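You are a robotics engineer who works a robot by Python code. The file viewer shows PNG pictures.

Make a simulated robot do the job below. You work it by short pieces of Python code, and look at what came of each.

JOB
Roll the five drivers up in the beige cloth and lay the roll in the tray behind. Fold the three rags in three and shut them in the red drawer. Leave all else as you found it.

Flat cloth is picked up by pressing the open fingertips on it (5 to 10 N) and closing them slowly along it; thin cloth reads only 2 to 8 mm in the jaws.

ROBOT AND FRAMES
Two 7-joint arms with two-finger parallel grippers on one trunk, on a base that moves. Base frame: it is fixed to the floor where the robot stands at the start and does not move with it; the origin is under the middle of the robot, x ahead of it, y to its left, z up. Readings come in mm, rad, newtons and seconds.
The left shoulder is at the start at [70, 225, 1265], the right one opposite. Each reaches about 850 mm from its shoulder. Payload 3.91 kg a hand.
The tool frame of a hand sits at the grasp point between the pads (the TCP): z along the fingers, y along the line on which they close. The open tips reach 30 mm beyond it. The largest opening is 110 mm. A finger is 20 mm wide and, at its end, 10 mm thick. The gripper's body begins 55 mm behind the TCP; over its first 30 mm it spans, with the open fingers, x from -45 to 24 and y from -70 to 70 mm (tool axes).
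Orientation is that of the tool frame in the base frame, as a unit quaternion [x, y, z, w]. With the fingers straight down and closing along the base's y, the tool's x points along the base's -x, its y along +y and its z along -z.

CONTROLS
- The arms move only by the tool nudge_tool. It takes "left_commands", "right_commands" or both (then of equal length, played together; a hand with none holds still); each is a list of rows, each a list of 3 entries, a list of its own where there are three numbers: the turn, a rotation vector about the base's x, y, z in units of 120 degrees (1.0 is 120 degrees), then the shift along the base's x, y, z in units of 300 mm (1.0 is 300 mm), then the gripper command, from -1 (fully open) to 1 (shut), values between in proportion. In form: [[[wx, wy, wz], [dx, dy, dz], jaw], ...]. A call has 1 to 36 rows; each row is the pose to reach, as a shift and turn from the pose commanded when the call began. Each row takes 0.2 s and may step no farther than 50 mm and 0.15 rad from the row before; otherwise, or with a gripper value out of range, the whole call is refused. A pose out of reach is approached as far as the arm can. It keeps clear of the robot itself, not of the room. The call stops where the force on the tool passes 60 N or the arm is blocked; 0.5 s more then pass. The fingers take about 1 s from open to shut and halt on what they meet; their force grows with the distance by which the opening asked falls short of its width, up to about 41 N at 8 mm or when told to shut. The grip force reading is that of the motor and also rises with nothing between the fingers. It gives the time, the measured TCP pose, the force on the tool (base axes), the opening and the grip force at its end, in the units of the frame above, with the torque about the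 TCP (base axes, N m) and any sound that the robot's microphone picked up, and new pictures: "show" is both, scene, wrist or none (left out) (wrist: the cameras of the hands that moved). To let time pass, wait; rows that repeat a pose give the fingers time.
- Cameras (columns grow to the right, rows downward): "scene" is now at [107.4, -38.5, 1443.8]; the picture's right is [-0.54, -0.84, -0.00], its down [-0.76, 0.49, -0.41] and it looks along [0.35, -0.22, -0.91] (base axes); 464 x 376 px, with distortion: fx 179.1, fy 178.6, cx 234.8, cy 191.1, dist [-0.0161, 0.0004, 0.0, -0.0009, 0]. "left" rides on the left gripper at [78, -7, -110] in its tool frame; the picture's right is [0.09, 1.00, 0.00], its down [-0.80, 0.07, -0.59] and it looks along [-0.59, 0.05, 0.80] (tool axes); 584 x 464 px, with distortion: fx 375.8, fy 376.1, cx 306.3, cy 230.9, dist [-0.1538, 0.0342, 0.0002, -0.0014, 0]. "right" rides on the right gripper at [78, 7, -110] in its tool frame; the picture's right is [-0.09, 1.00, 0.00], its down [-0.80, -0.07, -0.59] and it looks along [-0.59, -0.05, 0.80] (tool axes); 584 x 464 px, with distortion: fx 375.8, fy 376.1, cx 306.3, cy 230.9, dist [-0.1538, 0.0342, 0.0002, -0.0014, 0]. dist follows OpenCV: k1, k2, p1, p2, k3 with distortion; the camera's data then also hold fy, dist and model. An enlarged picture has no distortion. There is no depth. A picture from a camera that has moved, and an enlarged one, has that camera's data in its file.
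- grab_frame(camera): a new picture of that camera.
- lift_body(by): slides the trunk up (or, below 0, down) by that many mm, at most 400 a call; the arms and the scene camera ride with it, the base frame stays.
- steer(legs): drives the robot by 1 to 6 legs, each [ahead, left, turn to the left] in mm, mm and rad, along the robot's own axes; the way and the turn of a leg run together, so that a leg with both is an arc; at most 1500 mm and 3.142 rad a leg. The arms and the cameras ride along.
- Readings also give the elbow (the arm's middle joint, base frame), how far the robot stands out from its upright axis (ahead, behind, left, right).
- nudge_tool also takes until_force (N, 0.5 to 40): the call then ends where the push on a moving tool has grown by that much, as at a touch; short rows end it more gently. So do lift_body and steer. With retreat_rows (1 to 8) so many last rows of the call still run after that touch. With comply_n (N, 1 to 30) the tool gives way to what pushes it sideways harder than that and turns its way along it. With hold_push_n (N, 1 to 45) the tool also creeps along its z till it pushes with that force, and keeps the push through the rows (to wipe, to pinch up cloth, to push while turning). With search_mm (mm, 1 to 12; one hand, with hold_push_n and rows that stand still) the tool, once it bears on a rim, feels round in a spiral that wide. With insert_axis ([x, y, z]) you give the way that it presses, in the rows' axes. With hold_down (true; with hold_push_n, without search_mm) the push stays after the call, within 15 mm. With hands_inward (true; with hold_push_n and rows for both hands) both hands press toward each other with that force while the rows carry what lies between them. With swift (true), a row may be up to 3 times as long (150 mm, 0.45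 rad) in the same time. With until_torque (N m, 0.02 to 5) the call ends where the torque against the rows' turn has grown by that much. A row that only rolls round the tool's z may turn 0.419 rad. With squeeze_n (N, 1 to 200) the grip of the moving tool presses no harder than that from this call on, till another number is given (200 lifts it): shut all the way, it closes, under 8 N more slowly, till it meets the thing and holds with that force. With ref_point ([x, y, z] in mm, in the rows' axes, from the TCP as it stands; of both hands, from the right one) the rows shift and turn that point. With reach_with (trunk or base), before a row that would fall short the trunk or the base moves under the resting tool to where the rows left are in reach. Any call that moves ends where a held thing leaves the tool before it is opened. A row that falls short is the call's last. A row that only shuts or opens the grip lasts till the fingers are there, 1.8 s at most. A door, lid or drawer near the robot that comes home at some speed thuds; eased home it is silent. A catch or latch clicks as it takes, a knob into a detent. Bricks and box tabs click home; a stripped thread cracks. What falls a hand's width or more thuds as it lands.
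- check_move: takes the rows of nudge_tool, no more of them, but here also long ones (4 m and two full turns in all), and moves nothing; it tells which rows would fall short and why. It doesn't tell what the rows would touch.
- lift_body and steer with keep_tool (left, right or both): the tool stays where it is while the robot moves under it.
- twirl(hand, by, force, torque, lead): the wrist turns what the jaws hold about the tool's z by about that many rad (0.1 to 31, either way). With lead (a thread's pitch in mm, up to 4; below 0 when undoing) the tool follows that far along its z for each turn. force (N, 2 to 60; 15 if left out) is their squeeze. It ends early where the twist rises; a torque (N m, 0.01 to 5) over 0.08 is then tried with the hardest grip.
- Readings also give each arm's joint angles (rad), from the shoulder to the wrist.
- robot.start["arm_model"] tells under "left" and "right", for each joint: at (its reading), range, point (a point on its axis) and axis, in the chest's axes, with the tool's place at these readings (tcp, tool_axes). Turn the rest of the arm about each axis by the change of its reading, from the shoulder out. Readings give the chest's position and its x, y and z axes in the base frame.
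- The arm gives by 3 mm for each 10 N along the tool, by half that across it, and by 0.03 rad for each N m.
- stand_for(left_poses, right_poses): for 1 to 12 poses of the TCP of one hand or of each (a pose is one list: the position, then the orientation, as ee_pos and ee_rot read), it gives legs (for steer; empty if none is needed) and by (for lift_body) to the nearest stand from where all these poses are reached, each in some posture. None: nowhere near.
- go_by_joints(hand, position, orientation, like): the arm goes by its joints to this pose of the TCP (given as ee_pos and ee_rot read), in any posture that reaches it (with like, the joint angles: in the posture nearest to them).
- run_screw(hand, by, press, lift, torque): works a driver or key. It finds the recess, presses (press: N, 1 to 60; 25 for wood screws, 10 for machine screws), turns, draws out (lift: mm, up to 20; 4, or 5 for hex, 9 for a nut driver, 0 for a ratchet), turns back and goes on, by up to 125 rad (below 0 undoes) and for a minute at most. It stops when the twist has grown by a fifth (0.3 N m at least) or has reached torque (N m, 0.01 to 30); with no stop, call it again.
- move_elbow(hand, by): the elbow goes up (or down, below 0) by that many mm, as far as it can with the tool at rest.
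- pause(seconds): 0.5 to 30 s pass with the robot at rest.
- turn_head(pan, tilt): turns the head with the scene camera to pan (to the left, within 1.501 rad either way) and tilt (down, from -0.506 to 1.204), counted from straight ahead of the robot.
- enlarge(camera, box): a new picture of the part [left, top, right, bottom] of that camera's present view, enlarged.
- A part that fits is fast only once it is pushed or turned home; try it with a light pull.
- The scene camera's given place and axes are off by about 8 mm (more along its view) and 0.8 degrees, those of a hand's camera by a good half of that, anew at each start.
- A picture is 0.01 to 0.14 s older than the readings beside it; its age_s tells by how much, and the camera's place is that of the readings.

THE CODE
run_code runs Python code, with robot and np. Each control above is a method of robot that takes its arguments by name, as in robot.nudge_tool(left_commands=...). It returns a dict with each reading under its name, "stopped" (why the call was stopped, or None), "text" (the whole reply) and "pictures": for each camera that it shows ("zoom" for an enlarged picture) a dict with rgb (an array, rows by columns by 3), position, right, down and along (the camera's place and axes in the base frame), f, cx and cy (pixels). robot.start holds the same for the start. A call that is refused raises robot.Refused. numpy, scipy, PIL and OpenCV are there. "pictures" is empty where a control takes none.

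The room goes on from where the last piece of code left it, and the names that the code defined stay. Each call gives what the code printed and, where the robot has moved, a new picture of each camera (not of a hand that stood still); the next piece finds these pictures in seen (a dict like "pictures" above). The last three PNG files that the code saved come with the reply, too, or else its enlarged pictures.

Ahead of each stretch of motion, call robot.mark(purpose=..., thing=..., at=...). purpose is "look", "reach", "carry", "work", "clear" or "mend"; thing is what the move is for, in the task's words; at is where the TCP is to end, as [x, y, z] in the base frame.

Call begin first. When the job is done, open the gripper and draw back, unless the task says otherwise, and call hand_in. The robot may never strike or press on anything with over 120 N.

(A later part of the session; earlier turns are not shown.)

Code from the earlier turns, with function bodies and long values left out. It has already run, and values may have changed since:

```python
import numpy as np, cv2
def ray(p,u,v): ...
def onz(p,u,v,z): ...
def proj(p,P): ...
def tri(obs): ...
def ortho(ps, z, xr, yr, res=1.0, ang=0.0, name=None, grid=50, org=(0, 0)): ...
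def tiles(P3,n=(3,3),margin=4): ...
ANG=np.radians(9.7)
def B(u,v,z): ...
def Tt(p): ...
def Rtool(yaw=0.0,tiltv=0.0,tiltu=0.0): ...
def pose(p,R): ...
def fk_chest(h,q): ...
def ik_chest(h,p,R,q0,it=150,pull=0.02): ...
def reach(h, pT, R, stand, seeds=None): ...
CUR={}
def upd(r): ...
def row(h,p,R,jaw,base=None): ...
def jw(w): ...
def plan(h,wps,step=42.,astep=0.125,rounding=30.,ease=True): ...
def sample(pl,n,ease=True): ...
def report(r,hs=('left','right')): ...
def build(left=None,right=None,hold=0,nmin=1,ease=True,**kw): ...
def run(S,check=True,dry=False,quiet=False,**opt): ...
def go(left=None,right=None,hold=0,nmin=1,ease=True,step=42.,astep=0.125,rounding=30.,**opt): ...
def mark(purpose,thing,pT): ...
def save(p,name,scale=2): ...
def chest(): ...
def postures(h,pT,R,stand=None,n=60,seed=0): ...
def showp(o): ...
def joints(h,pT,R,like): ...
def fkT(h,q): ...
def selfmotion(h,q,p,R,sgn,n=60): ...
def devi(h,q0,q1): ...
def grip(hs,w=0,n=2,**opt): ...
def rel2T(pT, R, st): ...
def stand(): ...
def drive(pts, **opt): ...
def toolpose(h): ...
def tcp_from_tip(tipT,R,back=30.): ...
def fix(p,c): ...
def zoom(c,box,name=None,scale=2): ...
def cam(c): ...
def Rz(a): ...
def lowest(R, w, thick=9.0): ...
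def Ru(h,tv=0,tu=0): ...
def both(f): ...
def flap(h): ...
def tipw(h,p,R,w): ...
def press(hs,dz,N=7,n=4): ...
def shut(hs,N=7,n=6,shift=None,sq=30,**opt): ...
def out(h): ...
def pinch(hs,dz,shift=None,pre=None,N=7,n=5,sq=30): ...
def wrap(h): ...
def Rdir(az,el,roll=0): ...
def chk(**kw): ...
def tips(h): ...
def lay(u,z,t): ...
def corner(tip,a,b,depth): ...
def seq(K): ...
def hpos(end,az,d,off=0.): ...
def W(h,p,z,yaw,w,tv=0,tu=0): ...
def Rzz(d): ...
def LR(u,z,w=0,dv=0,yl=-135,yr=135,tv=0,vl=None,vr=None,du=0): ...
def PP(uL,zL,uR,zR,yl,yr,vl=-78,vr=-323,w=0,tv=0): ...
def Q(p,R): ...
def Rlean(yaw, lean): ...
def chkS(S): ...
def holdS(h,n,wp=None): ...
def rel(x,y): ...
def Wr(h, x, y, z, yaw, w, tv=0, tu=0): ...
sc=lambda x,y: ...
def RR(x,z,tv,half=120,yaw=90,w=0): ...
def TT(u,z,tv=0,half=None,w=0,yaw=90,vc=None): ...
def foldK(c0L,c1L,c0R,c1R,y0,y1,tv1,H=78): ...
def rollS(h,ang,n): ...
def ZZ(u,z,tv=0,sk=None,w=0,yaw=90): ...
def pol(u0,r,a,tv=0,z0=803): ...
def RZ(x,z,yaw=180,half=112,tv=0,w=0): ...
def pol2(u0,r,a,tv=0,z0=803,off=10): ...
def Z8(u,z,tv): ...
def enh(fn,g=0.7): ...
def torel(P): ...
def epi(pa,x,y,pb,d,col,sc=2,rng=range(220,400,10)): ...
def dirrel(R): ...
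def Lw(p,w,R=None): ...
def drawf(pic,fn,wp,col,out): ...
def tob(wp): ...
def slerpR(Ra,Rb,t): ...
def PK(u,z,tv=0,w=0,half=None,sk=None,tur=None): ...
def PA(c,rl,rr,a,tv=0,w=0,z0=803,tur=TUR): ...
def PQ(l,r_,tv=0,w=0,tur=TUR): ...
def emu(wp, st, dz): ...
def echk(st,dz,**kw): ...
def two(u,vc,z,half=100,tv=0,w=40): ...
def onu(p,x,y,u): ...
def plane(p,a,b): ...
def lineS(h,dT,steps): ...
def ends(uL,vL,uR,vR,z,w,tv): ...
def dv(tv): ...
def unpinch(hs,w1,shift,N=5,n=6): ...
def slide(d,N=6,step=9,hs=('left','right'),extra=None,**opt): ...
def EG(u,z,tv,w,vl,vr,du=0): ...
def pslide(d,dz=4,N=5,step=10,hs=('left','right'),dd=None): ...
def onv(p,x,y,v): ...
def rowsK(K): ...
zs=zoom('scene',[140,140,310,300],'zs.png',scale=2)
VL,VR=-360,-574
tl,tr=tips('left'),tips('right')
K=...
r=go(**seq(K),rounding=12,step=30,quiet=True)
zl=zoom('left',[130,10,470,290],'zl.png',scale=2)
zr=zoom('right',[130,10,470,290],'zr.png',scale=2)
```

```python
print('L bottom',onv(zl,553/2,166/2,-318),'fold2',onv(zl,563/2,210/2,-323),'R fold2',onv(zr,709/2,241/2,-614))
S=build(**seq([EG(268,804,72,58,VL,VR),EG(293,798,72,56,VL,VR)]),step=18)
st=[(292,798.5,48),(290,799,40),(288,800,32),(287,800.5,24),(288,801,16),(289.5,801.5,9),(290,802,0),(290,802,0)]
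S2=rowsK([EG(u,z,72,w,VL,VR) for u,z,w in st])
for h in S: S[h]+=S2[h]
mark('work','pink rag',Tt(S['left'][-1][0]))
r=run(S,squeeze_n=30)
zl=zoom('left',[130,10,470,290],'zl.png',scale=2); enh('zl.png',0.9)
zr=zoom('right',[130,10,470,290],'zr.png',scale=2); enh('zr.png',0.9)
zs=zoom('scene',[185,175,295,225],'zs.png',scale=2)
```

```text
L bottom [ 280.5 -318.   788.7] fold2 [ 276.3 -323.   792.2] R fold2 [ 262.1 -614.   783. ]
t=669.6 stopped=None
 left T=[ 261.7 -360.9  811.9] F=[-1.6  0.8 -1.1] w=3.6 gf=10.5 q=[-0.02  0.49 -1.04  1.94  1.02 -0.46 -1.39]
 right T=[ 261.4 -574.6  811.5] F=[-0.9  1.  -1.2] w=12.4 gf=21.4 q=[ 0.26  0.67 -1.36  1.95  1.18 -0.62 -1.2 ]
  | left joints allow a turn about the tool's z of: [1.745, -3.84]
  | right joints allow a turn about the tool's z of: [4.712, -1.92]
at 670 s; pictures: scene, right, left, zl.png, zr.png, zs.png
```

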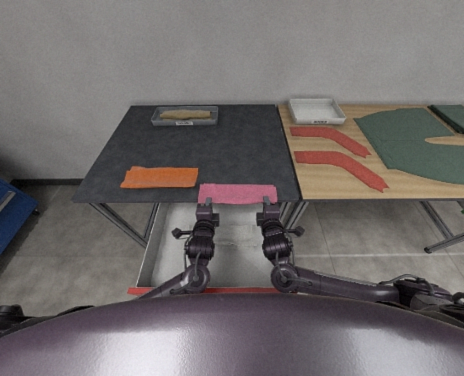

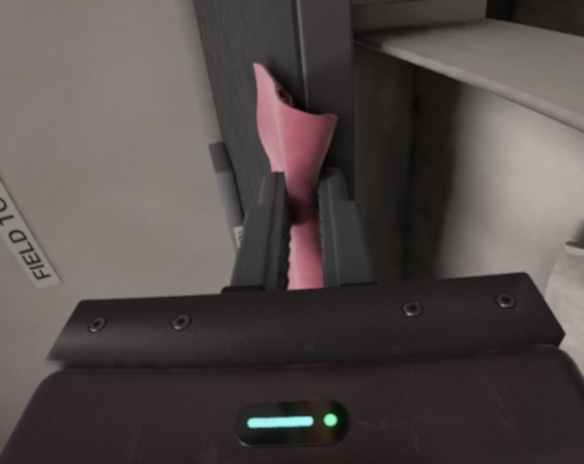

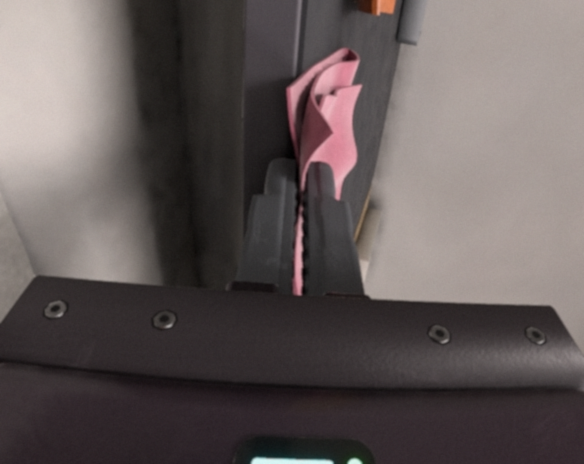

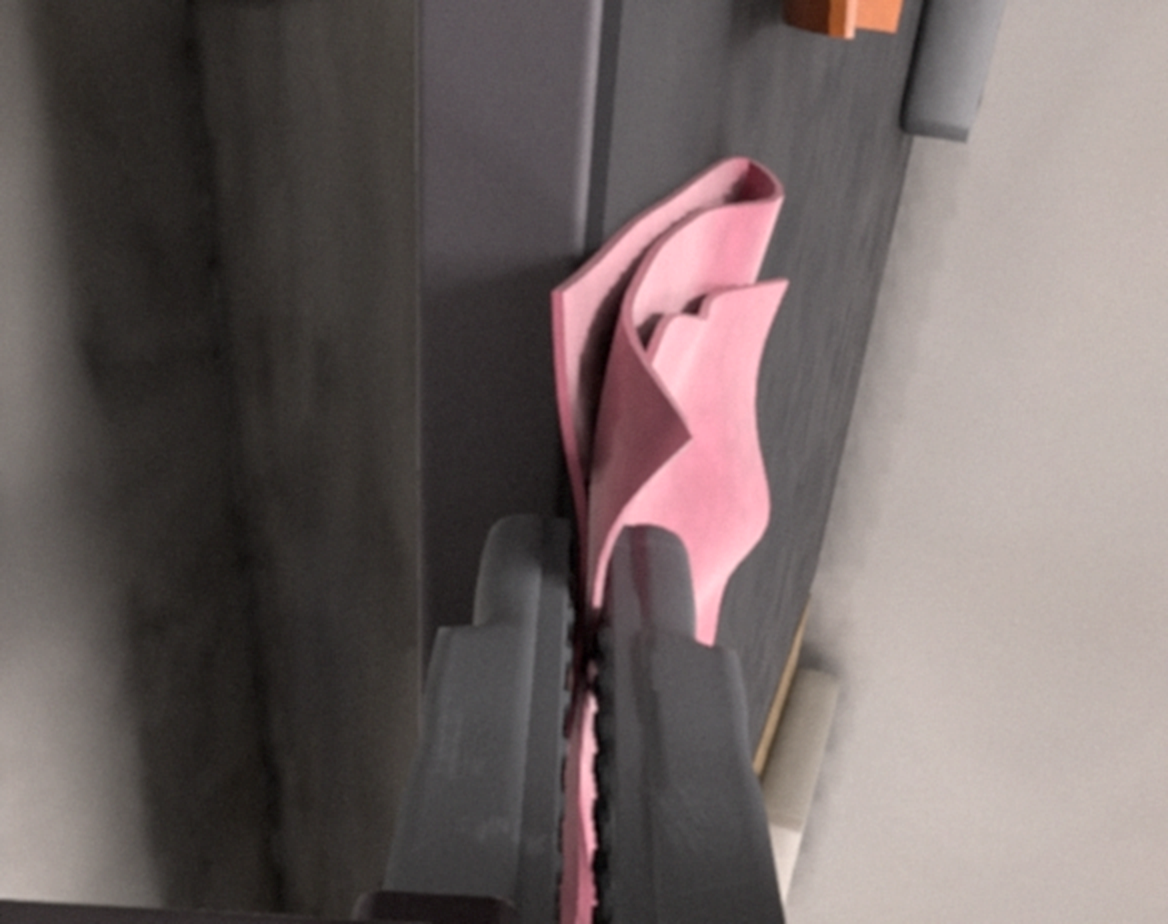

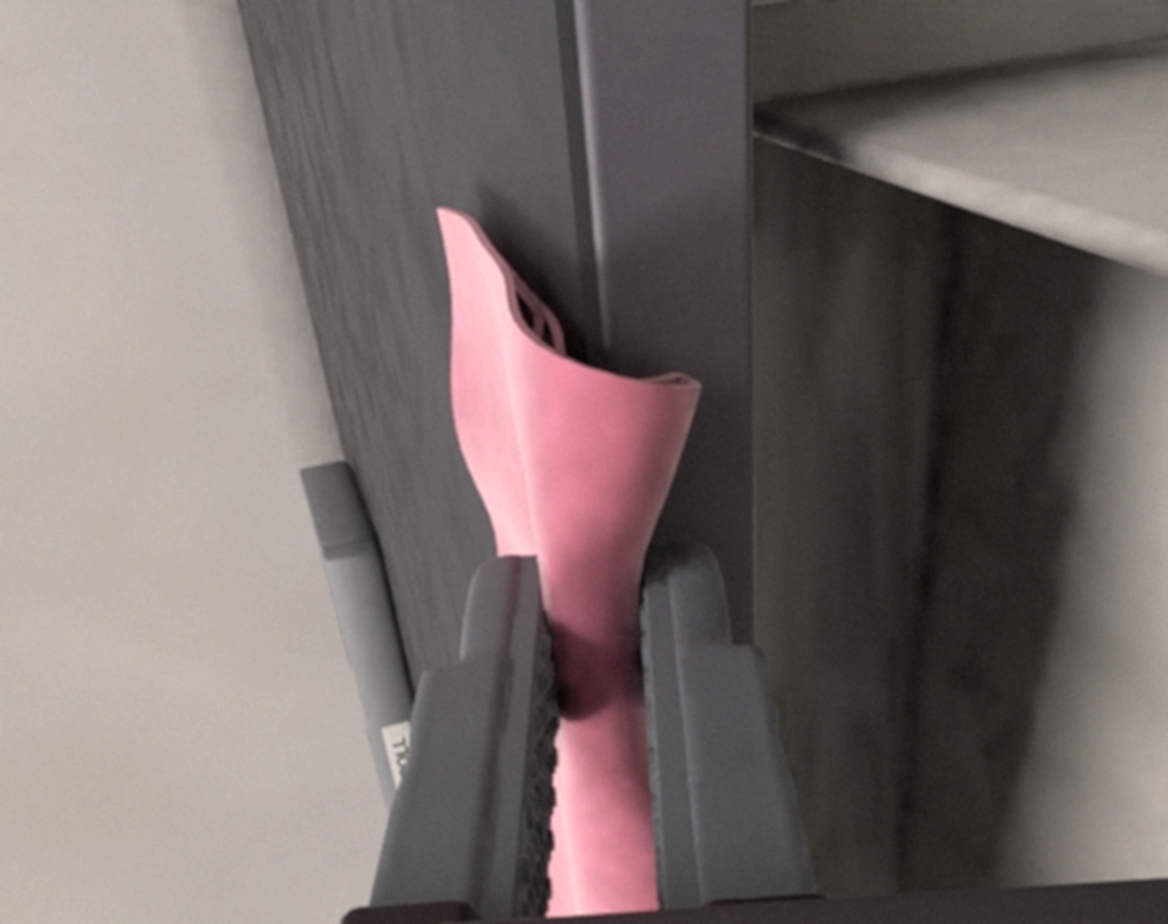

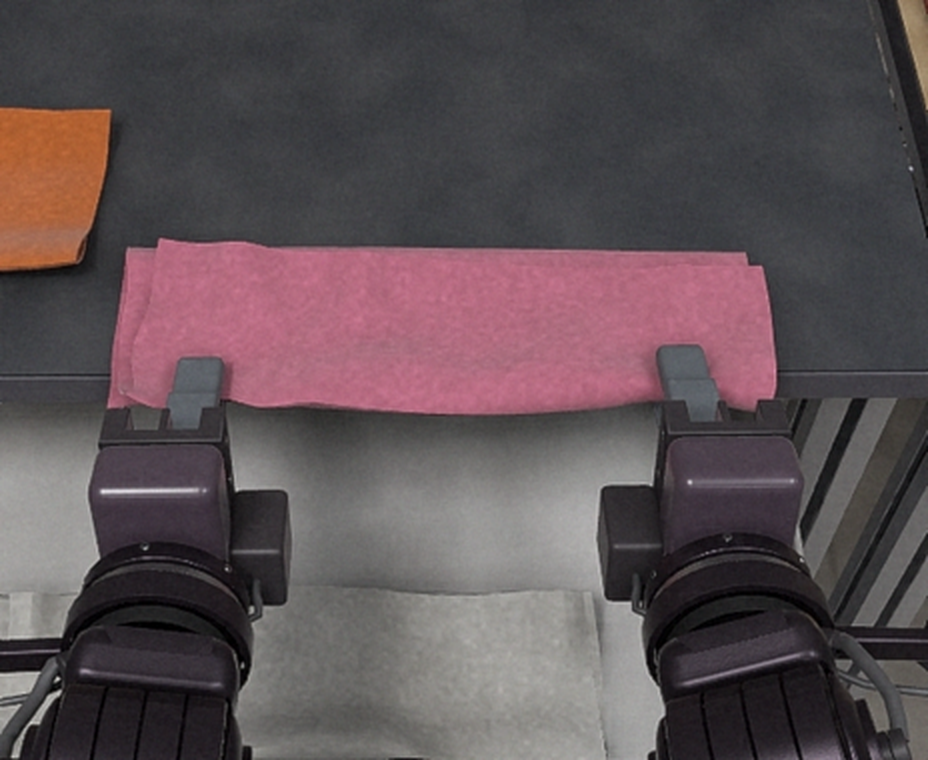

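```python
r=grip(['left','right'],0,n=3)
zr=zoom('right',[230,70,380,280],'zr.png',scale=2); enh('zr.png',0.8)
```

```text
t=670.5 stopped=None
 left T=[ 262.1 -360.9  812.4] F=[-1.1  0.6  2.4] w=3.2 gf=26.1 q=[-0.02  0.49 -1.04  1.94  1.01 -0.46 -1.39]
 right T=[ 261.4 -574.7  811.3] F=[-0.9  1.  -1.2] w=12.4 gf=21.9 q=[ 0.26  0.67 -1.36  1.95  1.18 -0.62 -1.2 ]
  | left joints allow a turn about the tool's z of: [1.745, -3.84]
  | right joints allow a turn about the tool's z of: [4.712, -1.92]
at 671 s; pictures: scene, zr.png
```

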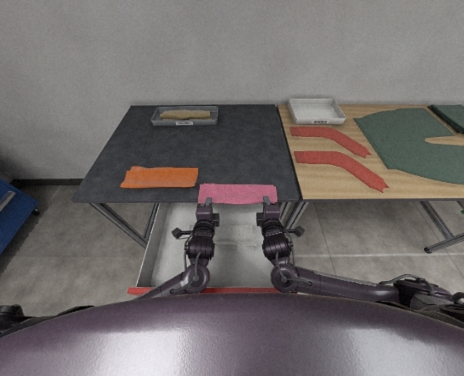

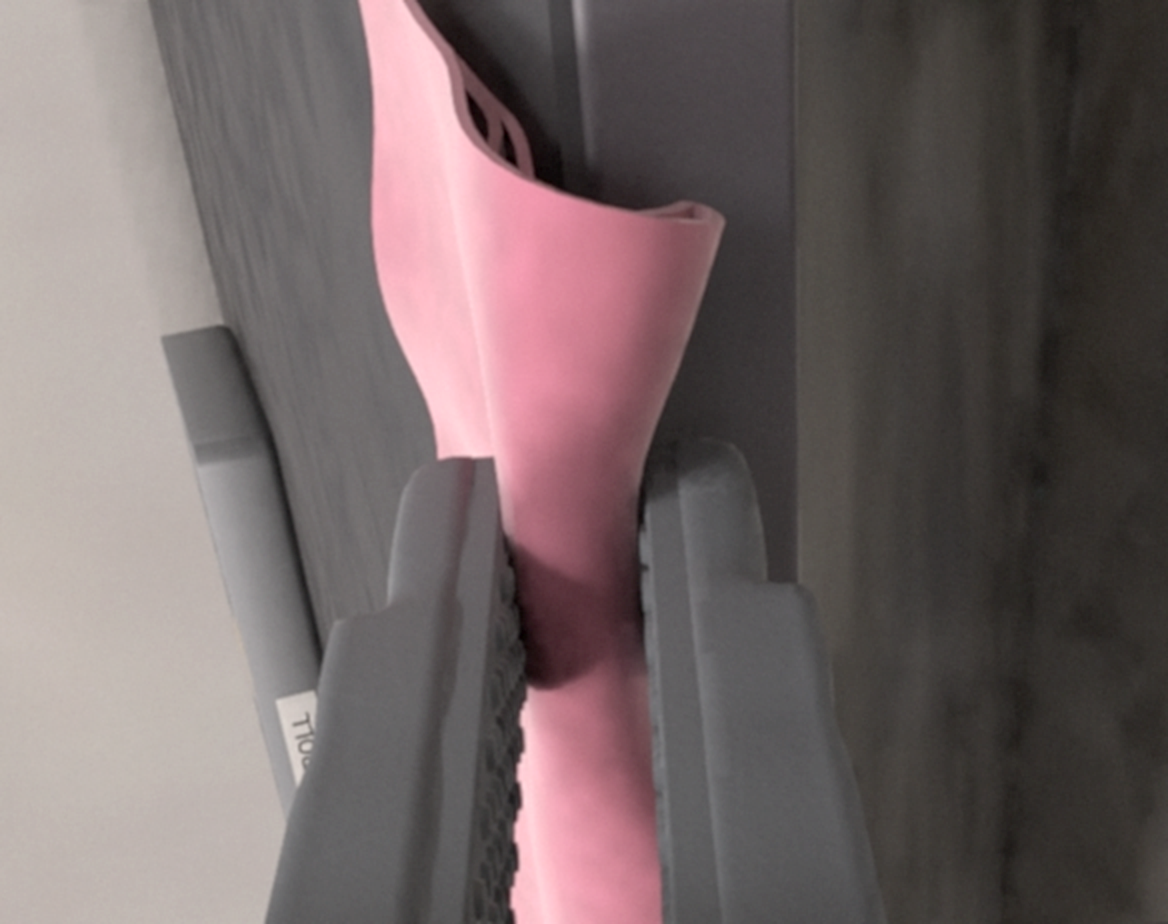

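```python
st=[(291,805,20),(291,808,24),(288,810,24),(286,812,24),(286,813,24),(289,813,24),(292,812,22),(291.5,808,14),(290.5,804,6),(290,802.5,0),(290,802.5,0),(290,802.5,0)]
S=rowsK([EG(u,z,72,w,VL,VR) for u,z,w in st]); S={'right':S['right']}
mark('mend','pink rag',Tt(S['right'][-1][0]))
r=run(S,squeeze_n=30)
zr=zoom('right',[230,70,380,280],'zr.png',scale=2); enh('zr.png',0.8)
zs=zoom('scene',[185,175,295,225],'zs.png',scale=2)
```

```text
t=673.7 stopped=None
 right T=[ 261.5 -574.5  812.5] F=[-0.7  0.9  1.3] w=4.8 gf=24.0 q=[ 0.25  0.67 -1.35  1.95  1.18 -0.61 -1.21]
  | right joints allow a turn about the tool's z of: [4.712, -1.92]
at 674 s; pictures: scene, right, zr.png, zs.png
```

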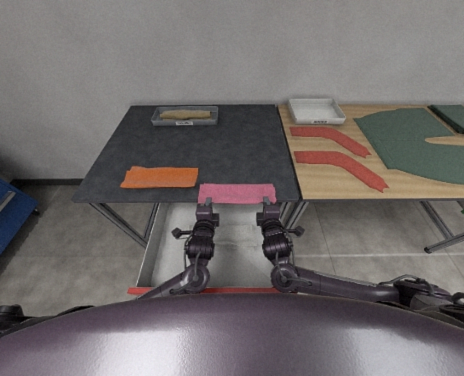

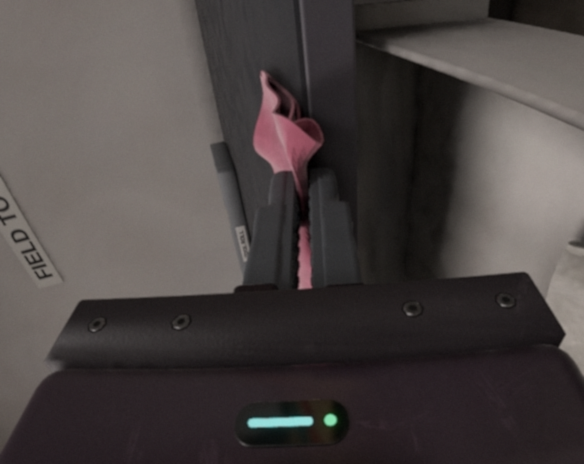

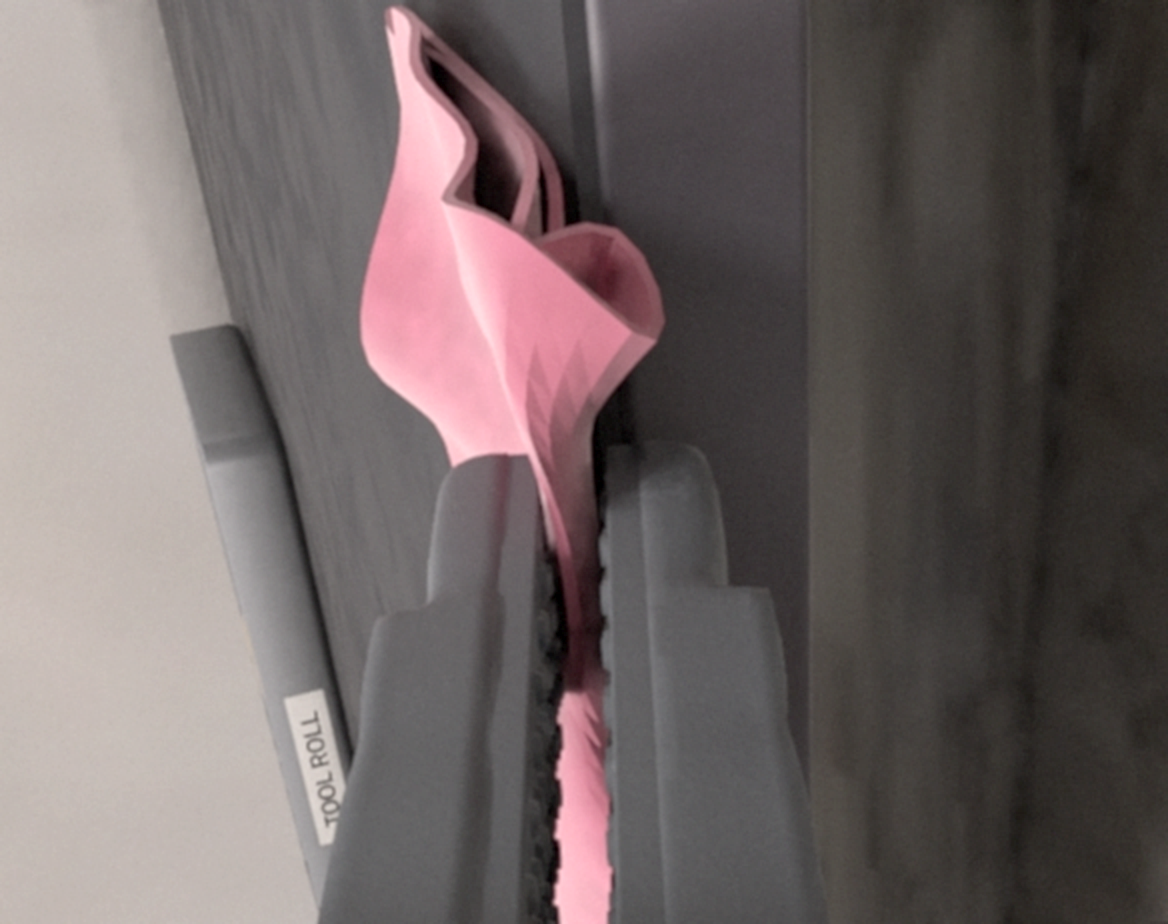

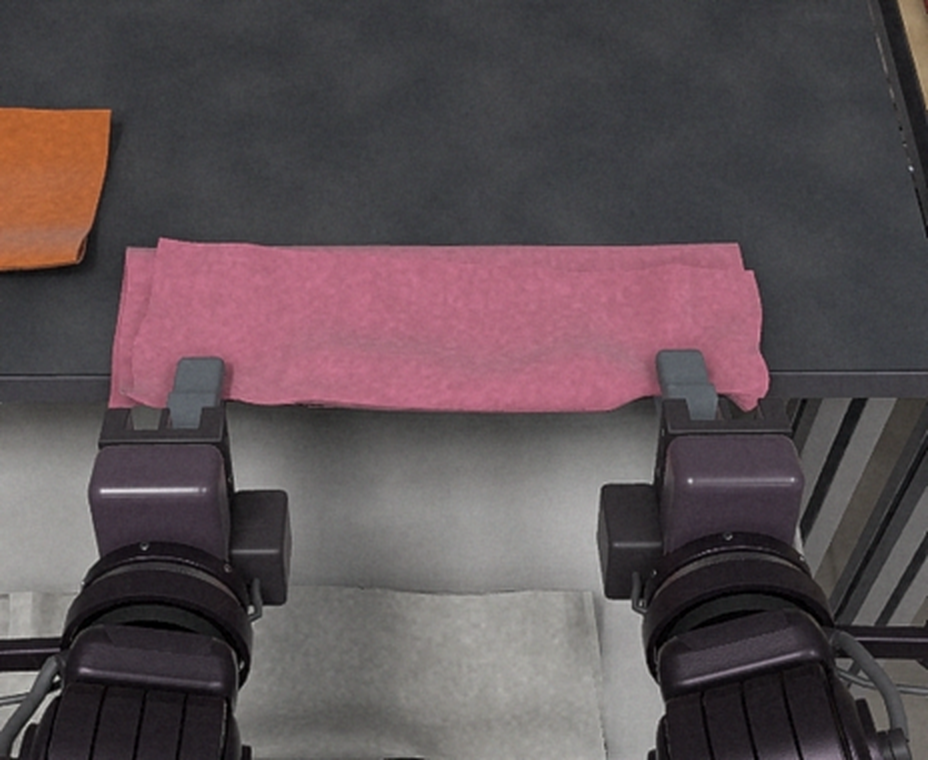

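```python
VL2,VR2=-283,-498
K=[EG(284,835,66,0,VL,VR-1)]
mark('carry','pink rag',EG(186,700,42,0,VL2,VR2)['left'][0])
r=go(**seq(K),step=14,astep=0.07)
zl=zoom('left',[130,10,470,290],'zl.png',scale=2); enh('zl.png',0.8)
zr=zoom('right',[190,20,450,280],'zr.png',scale=2); enh('zr.png',0.8)
zs=zoom('scene',[185,165,295,225],'zs.png',scale=2)
```

```text
t=674.9 stopped=None
 left T=[ 256.9 -360.6  847.1] F=[-0.5 -1.  -1.4] w=3.2 gf=24.5 q=[-0.01  0.48 -1.    2.09  1.05 -0.67 -1.54]
 right T=[ 256.9 -575.4  847.4] F=[-0.3  2.  -1.4] w=4.8 gf=23.6 q=[ 0.27  0.7  -1.3   2.11  1.18 -0.8  -1.32]
  | left joints allow a turn about the tool's z of: [1.745, -3.491]
  | right joints allow a turn about the tool's z of: [4.887, -1.92]
at 675 s; pictures: scene, right, left, zl.png, zr.png, zs.png
```

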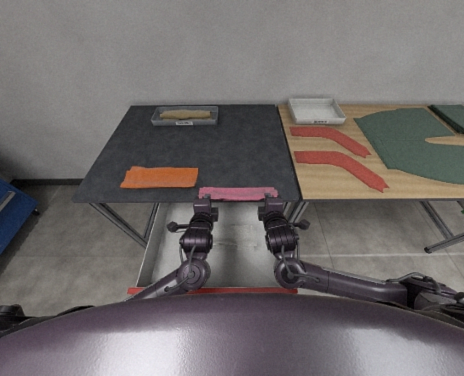

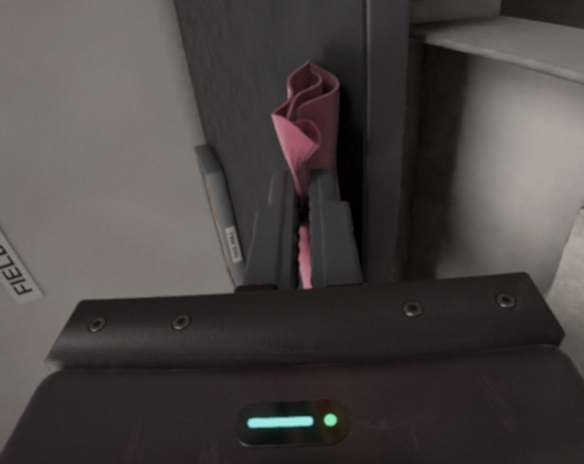

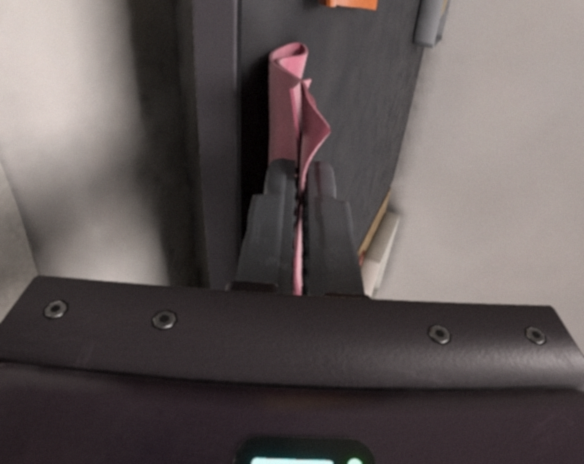

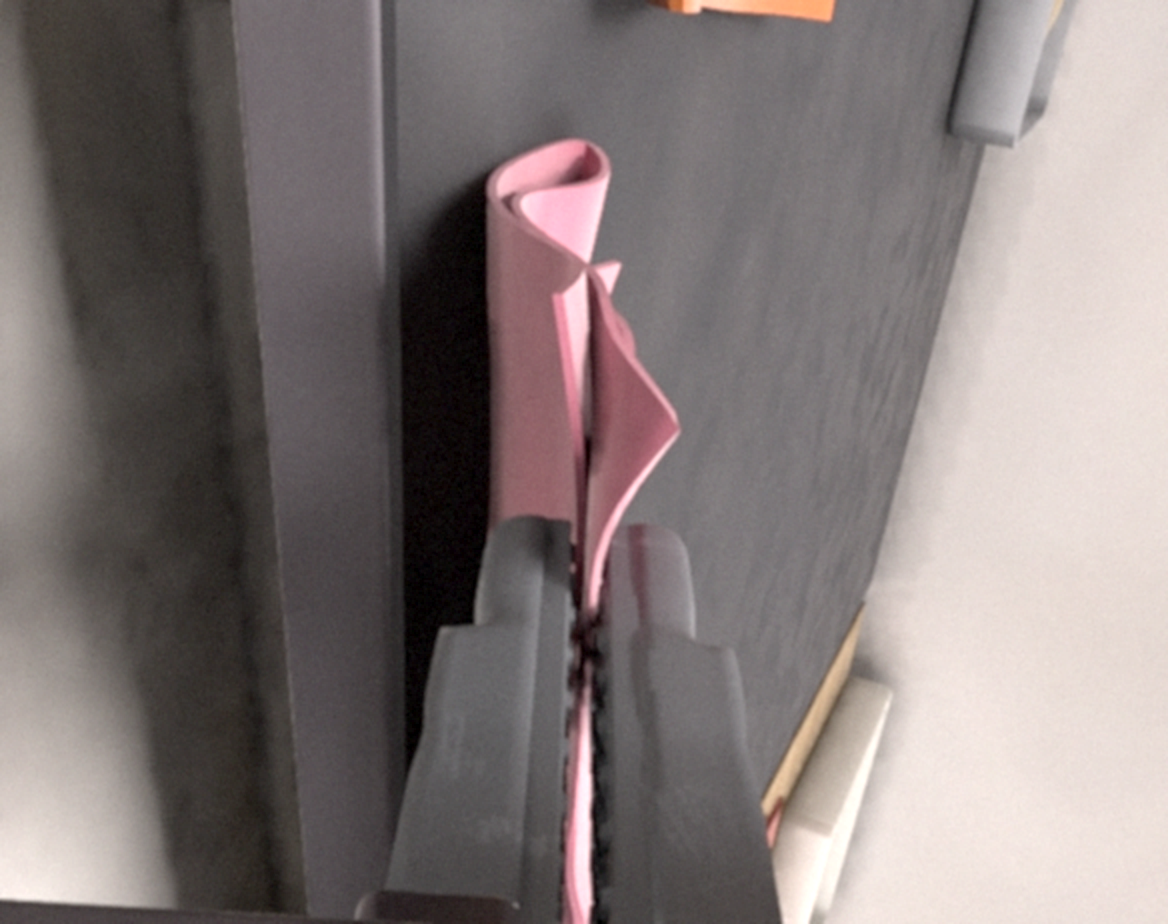

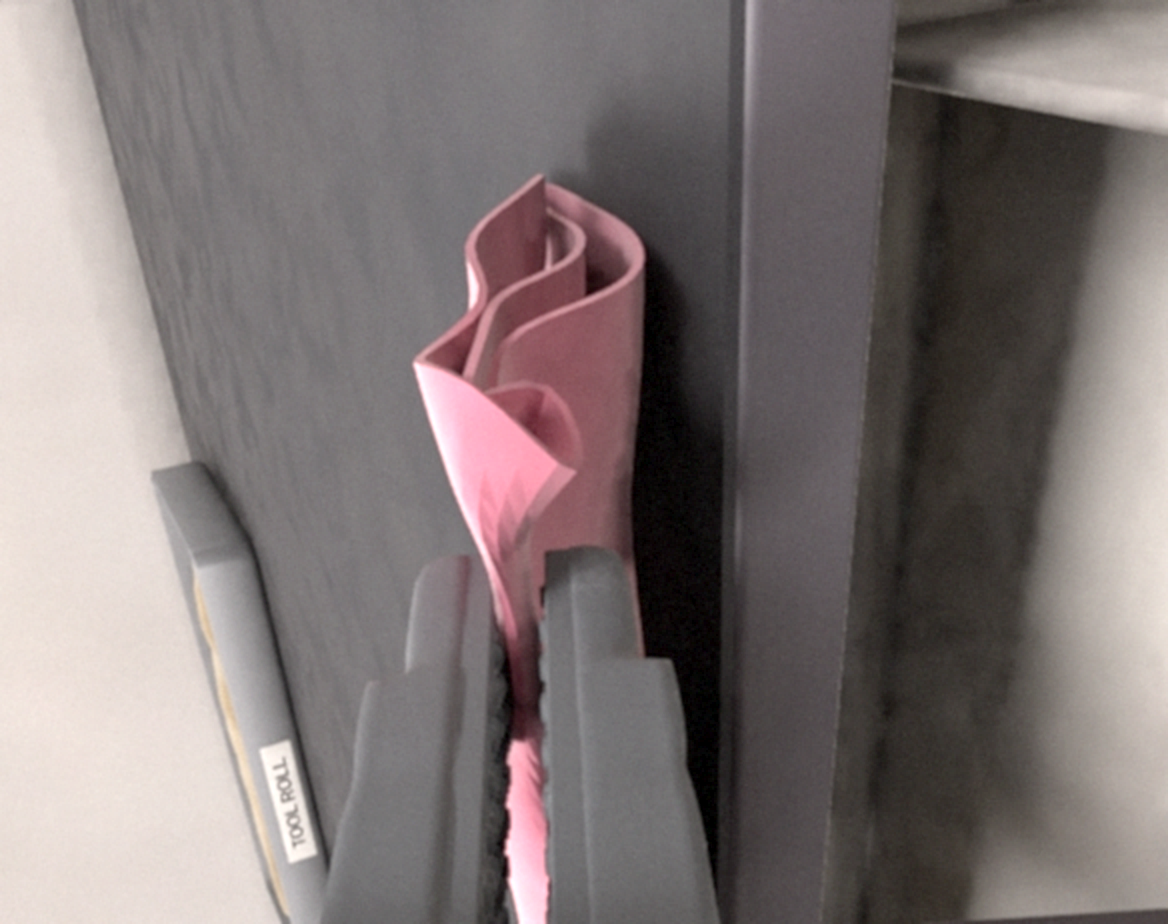

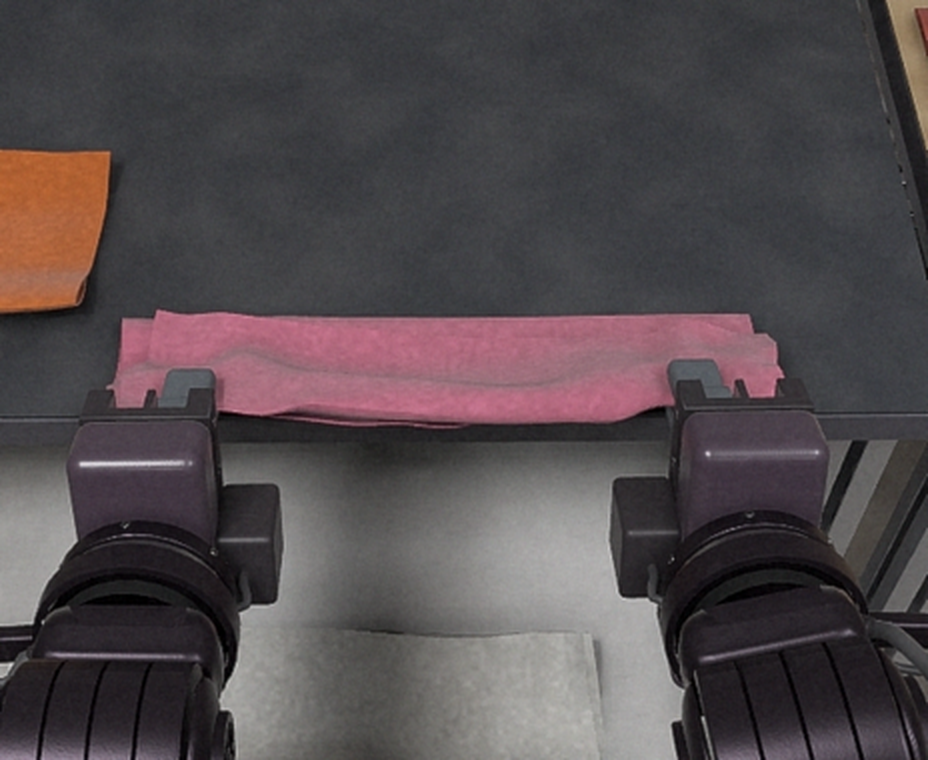

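```python
VL2,VR2=-284,-499
K=[EG(272,860,58,0,VL+4,VR+3),EG(250,885,52,0,VL+22,VR+21),EG(252,840,44,0,VL2-10,VR2-10),EG(262,776,40,0,VL2,VR2),EG(252,756,40,0,VL2,VR2),EG(216,722,40,0,VL2,VR2),EG(182,702,42,0,VL2,VR2)]
print(chk(**seq(K),step=25))
mark('carry','pink rag',K[-1]['left'][0])
r=go(**seq(K),step=18,astep=0.07,rounding=20,hold=1)
print(Tt(r['left_elbow']),Tt(r['right_elbow']))
zl=zoom('left',[130,10,470,290],'zl.png',scale=2); enh('zl.png',0.9)
zr=zoom('right',[130,10,470,290],'zr.png',scale=2); enh('zr.png',0.9)
zs=zoom('scene',[160,200,290,280],'zs.png',scale=2)
```

```text
ok n=14
t=679.4 stopped=None
 left T=[ 161.7 -284.2  724.7] F=[2.3 0.7 2.1] w=3.2 gf=25.2 q=[-0.67  0.12 -0.28  2.15  0.34 -0.71 -1.64]
 right T=[ 162.  -498.4  724.3] F=[-0.8  1.6 -1. ] w=4.8 gf=23.5 q=[-0.41  0.05 -0.78  1.94  0.94 -0.67 -1.84]
  | left joints allow a turn about the tool's z of: [3.142, -0.524]
  | right joints allow a turn about the tool's z of: [0.698, -5.411]
[-309.8 -203.7  924. ] [-245.5 -682.4  888. ]
at 680 s; pictures: scene, right, left, zl.png, zr.png, zs.png
```

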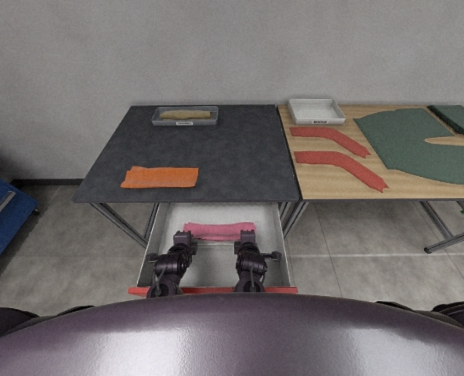

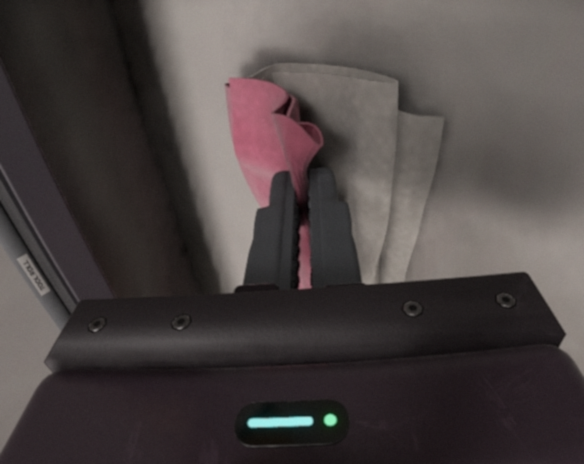

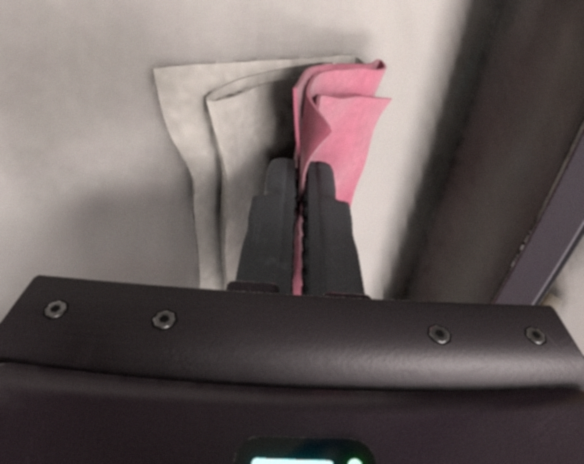

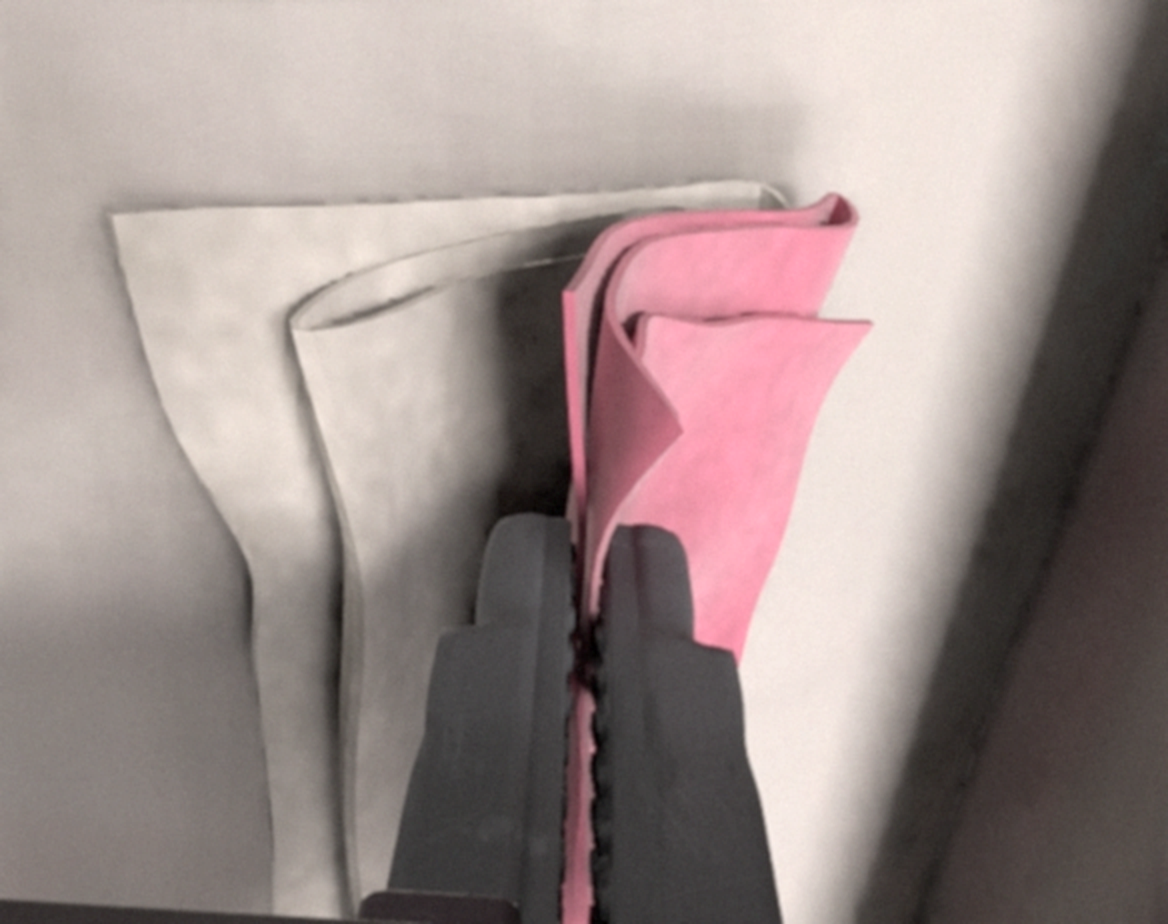

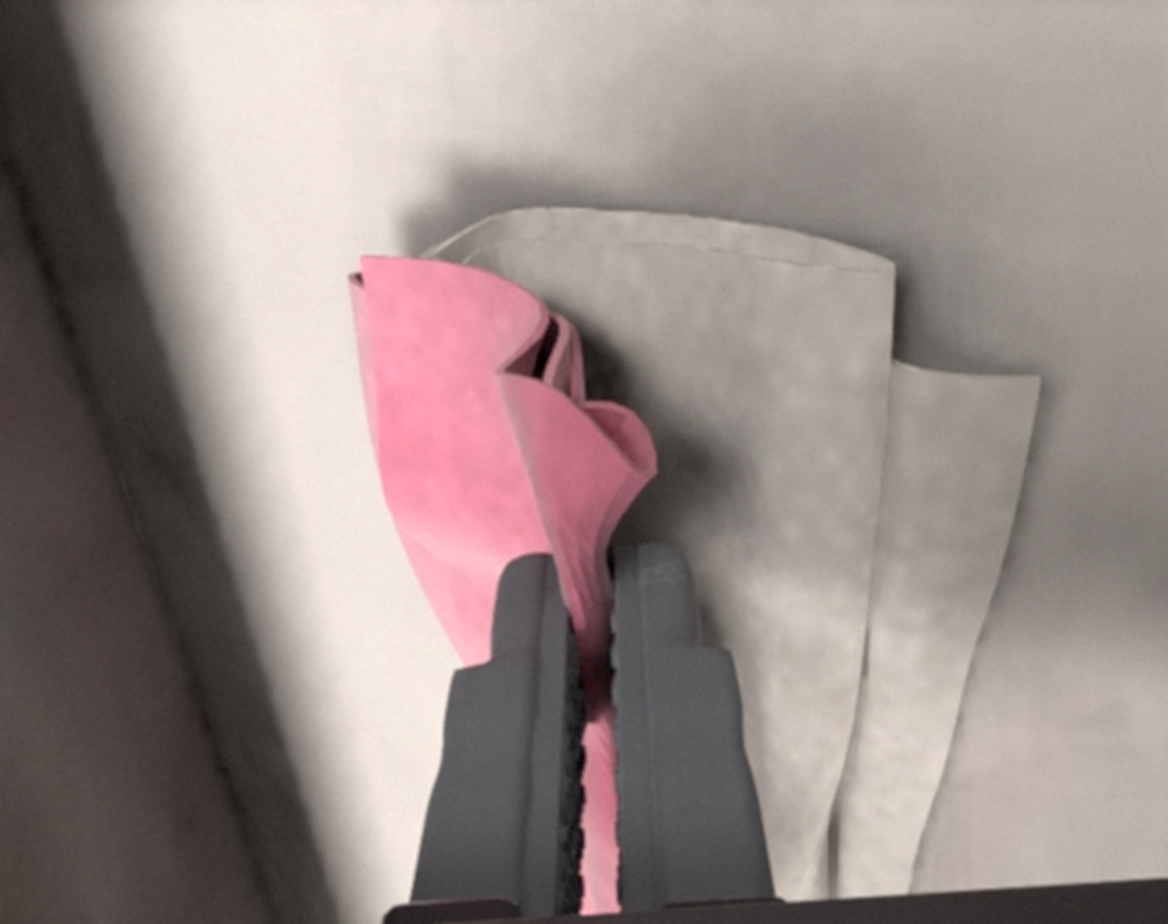

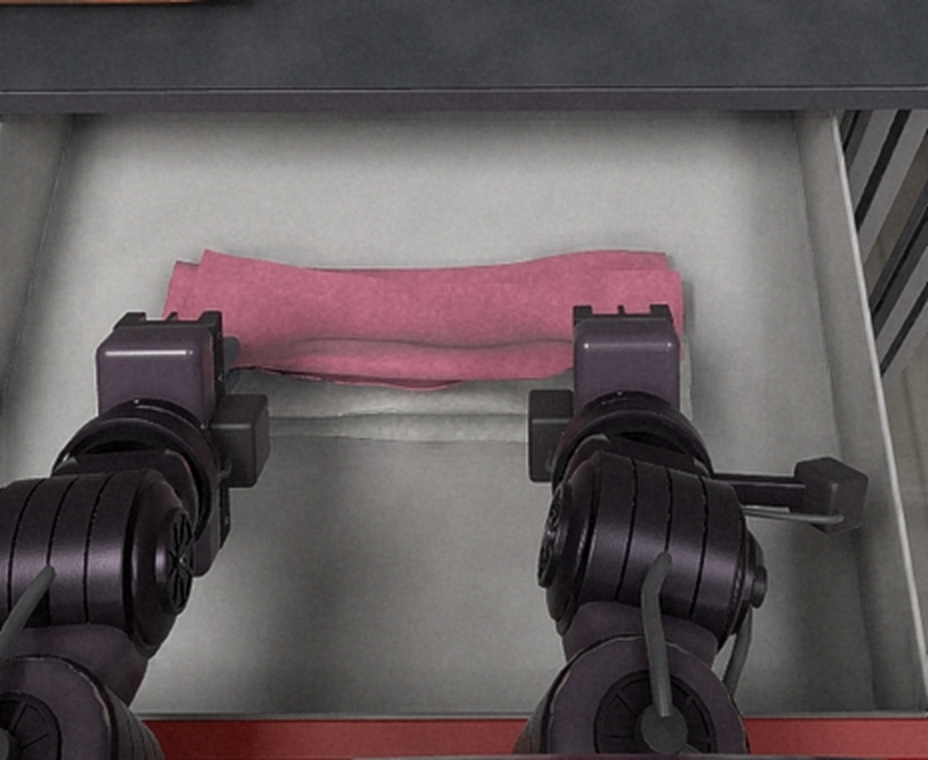

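```python
Kr=[EG(175,699,43,0,VL2,VR2),EG(171,699,43,18,VL2,VR2),EG(169,700,43,20,VL2,VR2),EG(165,701,43,20,VL2,VR2)]
Ko=[EG(140,708,42,22,VL2,VR2),EG(138,745,40,22,VL2+3,VR2+3),EG(190,835,40,14,VL2+50,VR2+50)]
print(chk(**seq(Kr+Ko),step=25))
mark('clear','pink rag',Ko[-1]['left'][0])
r=run(rowsK(Kr),quiet=True)
r=go(**seq(Ko),step=24,rounding=15)
for vl,vr in[(-55,-255),(-80,-272)]:
    print(vl,vr,chk(**seq([EG(300,862,42,0,vl-70,vr-70),EG(380,845,45,0,vl,vr),EG(402,810,45,0,vl,vr),EG(330,810,45,0,vl-230,vr-230)])))
zs=zoom('scene',[100,140,310,300],'zs.png',scale=2)
```

```text
n=9 right | row 5: the arm would meet the robot's body; short by 22.0 mm and 0.0 rad
CHECK n=9: right hand would fall short: row 5, 6, 7, 8, 9 (row 5: the arm would meet the robot's body; short by 22.0 mm and 0.0 rad; the last pose is in reach with the trunk moved by 50.0 mm; with reach_with the robot looks for a place from which the rows are in reach)
Traceback (most recent call last):
  File "code280", line 6, in <module>
    r=go(**seq(Ko),step=24,rounding=15)
  File "code10", line 71, in go
    return run(build(left,right,hold,nmin,ease,step=step,astep=astep,rounding=rounding),**opt)
  File "code10", line 54, in run
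    raise RuntimeError('not in reach')
RuntimeError: not in reach
at 681 s; pictures: scene, right, left
```

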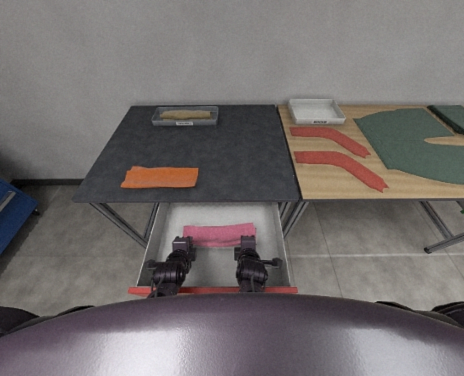

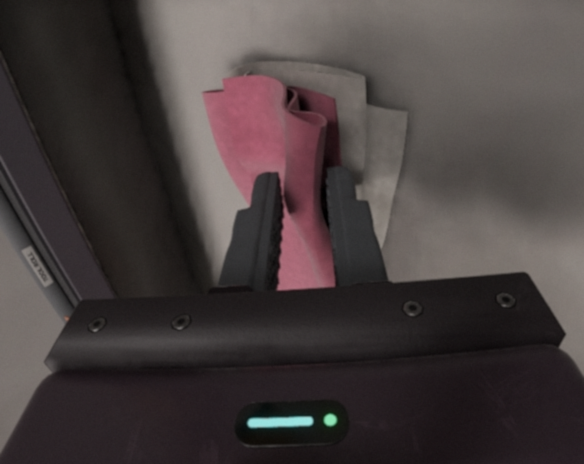

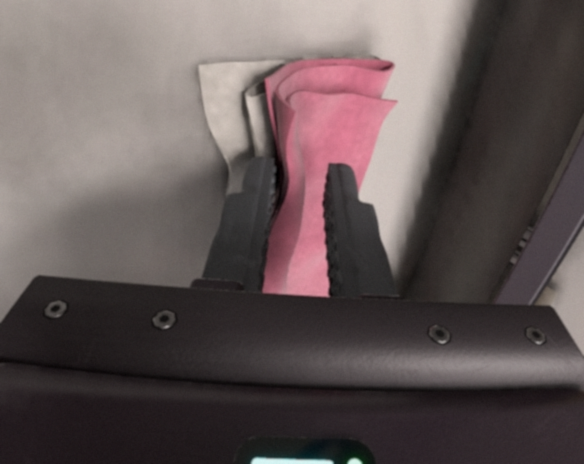

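```python
for tv,dvr in[(40,0),(40,-20),(30,-20),(30,0),(20,0)]:
    Ko=[EG(142,708,(42+tv)/2+2,22,VL2,VR2+dvr/3),EG(142,745,tv,22,VL2+3,VR2+dvr),EG(210,835,38,14,VL2+50,VR2+dvr)]
    print(tv,dvr,chk(**seq(Ko),step=25))
```

```text
40 0 n=9 right | row 5: the arm would meet the robot's body; short by 22.0 mm and 0.0 rad
40 -20 n=9 right | row 5: the arm would meet the robot's body; short by 22.0 mm and 0.0 rad
30 -20 n=9 right | row 5: the arm would meet the robot's body; short by 15.0 mm and 0.017 rad
30 0 n=9 right | row 4: the arm would meet the robot's body; short by 4.0 mm and 0.0 rad
20 0 ok n=9
at 681 s; pictures: scene
```

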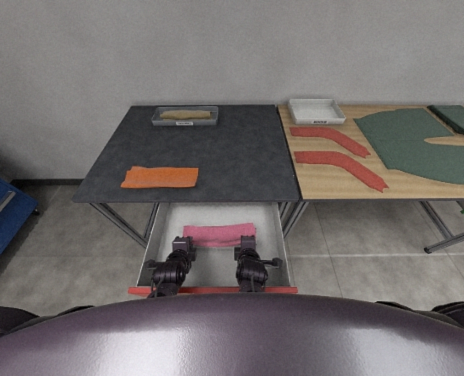

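```python
Ko=[EG(142,708,33,22,VL2,VR2),EG(142,745,20,22,VL2+3,VR2),EG(210,838,36,14,VL2+50,VR2)]
print(chk(**seq(Ko),step=25))
mark('clear','pink rag',Ko[-1]['left'][0])
r=go(**seq(Ko),step=25)
print(Tt(r['left_elbow']),Tt(r['right_elbow']))
for vl,vr in[(-55,-255),(-80,-272)]:
    print(vl,vr,chk(**seq([EG(300,862,42,0,vl-70,vr-110),EG(380,845,45,0,vl,vr),EG(402,810,45,0,vl,vr),EG(330,810,45,0,vl-230,vr-230)])))
zs=zoom('scene',[100,140,310,300],'zs.png',scale=2)
```

```text
n=9 right | row 4: the arm would meet the robot's body; short by 21.0 mm and 0.087 rad
CHECK n=9: right hand would fall short: row 4, 5, 6, 7, 8, 9 (row 4: the arm would meet the robot's body; short by 21.0 mm and 0.087 rad; another posture of the arm reaches the last pose; with reach_with the robot looks for a place from which the rows are in reach)
Traceback (most recent call last):
  File "code282", line 4, in <module>
    r=go(**seq(Ko),step=25)
  File "code10", line 71, in go
    return run(build(left,right,hold,nmin,ease,step=step,astep=astep,rounding=rounding),**opt)
  File "code10", line 54, in run
    raise RuntimeError('not in reach')
RuntimeError: not in reach
at 681 s; pictures: scene
```

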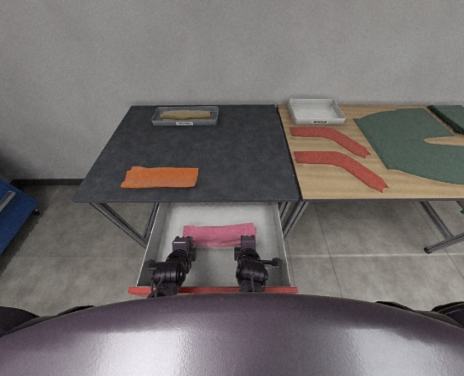

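```python
mark('clear','pink rag',Ko[-1]['left'][0])
old=dict(CUR)
r=robot.move_elbow(hand='right',by=90); upd(r); report(r,['right']); print(Tt(r['right_elbow']))
Ko=[EG(140,708,40,22,VL2,VR2),EG(138,745,38,22,VL2+3,VR2+3),EG(200,838,40,14,VL2+55,VR2+55)]
print(chk(**seq(Ko),step=25))
```

```text
t=683.5 stopped=None
 right T=[ 144.8 -499.4  722.7] F=[-1.7  0.3 -1.4] w=19.6 gf=0.1 q=[ 0.88  0.42 -2.23  1.92  1.21 -1.42 -0.61]
[  69.9 -790.1  982. ]
n=9 right | row 8: the arm would meet the robot's body; short by 23.0 mm and 0.0 rad
at 684 s; pictures: scene
```

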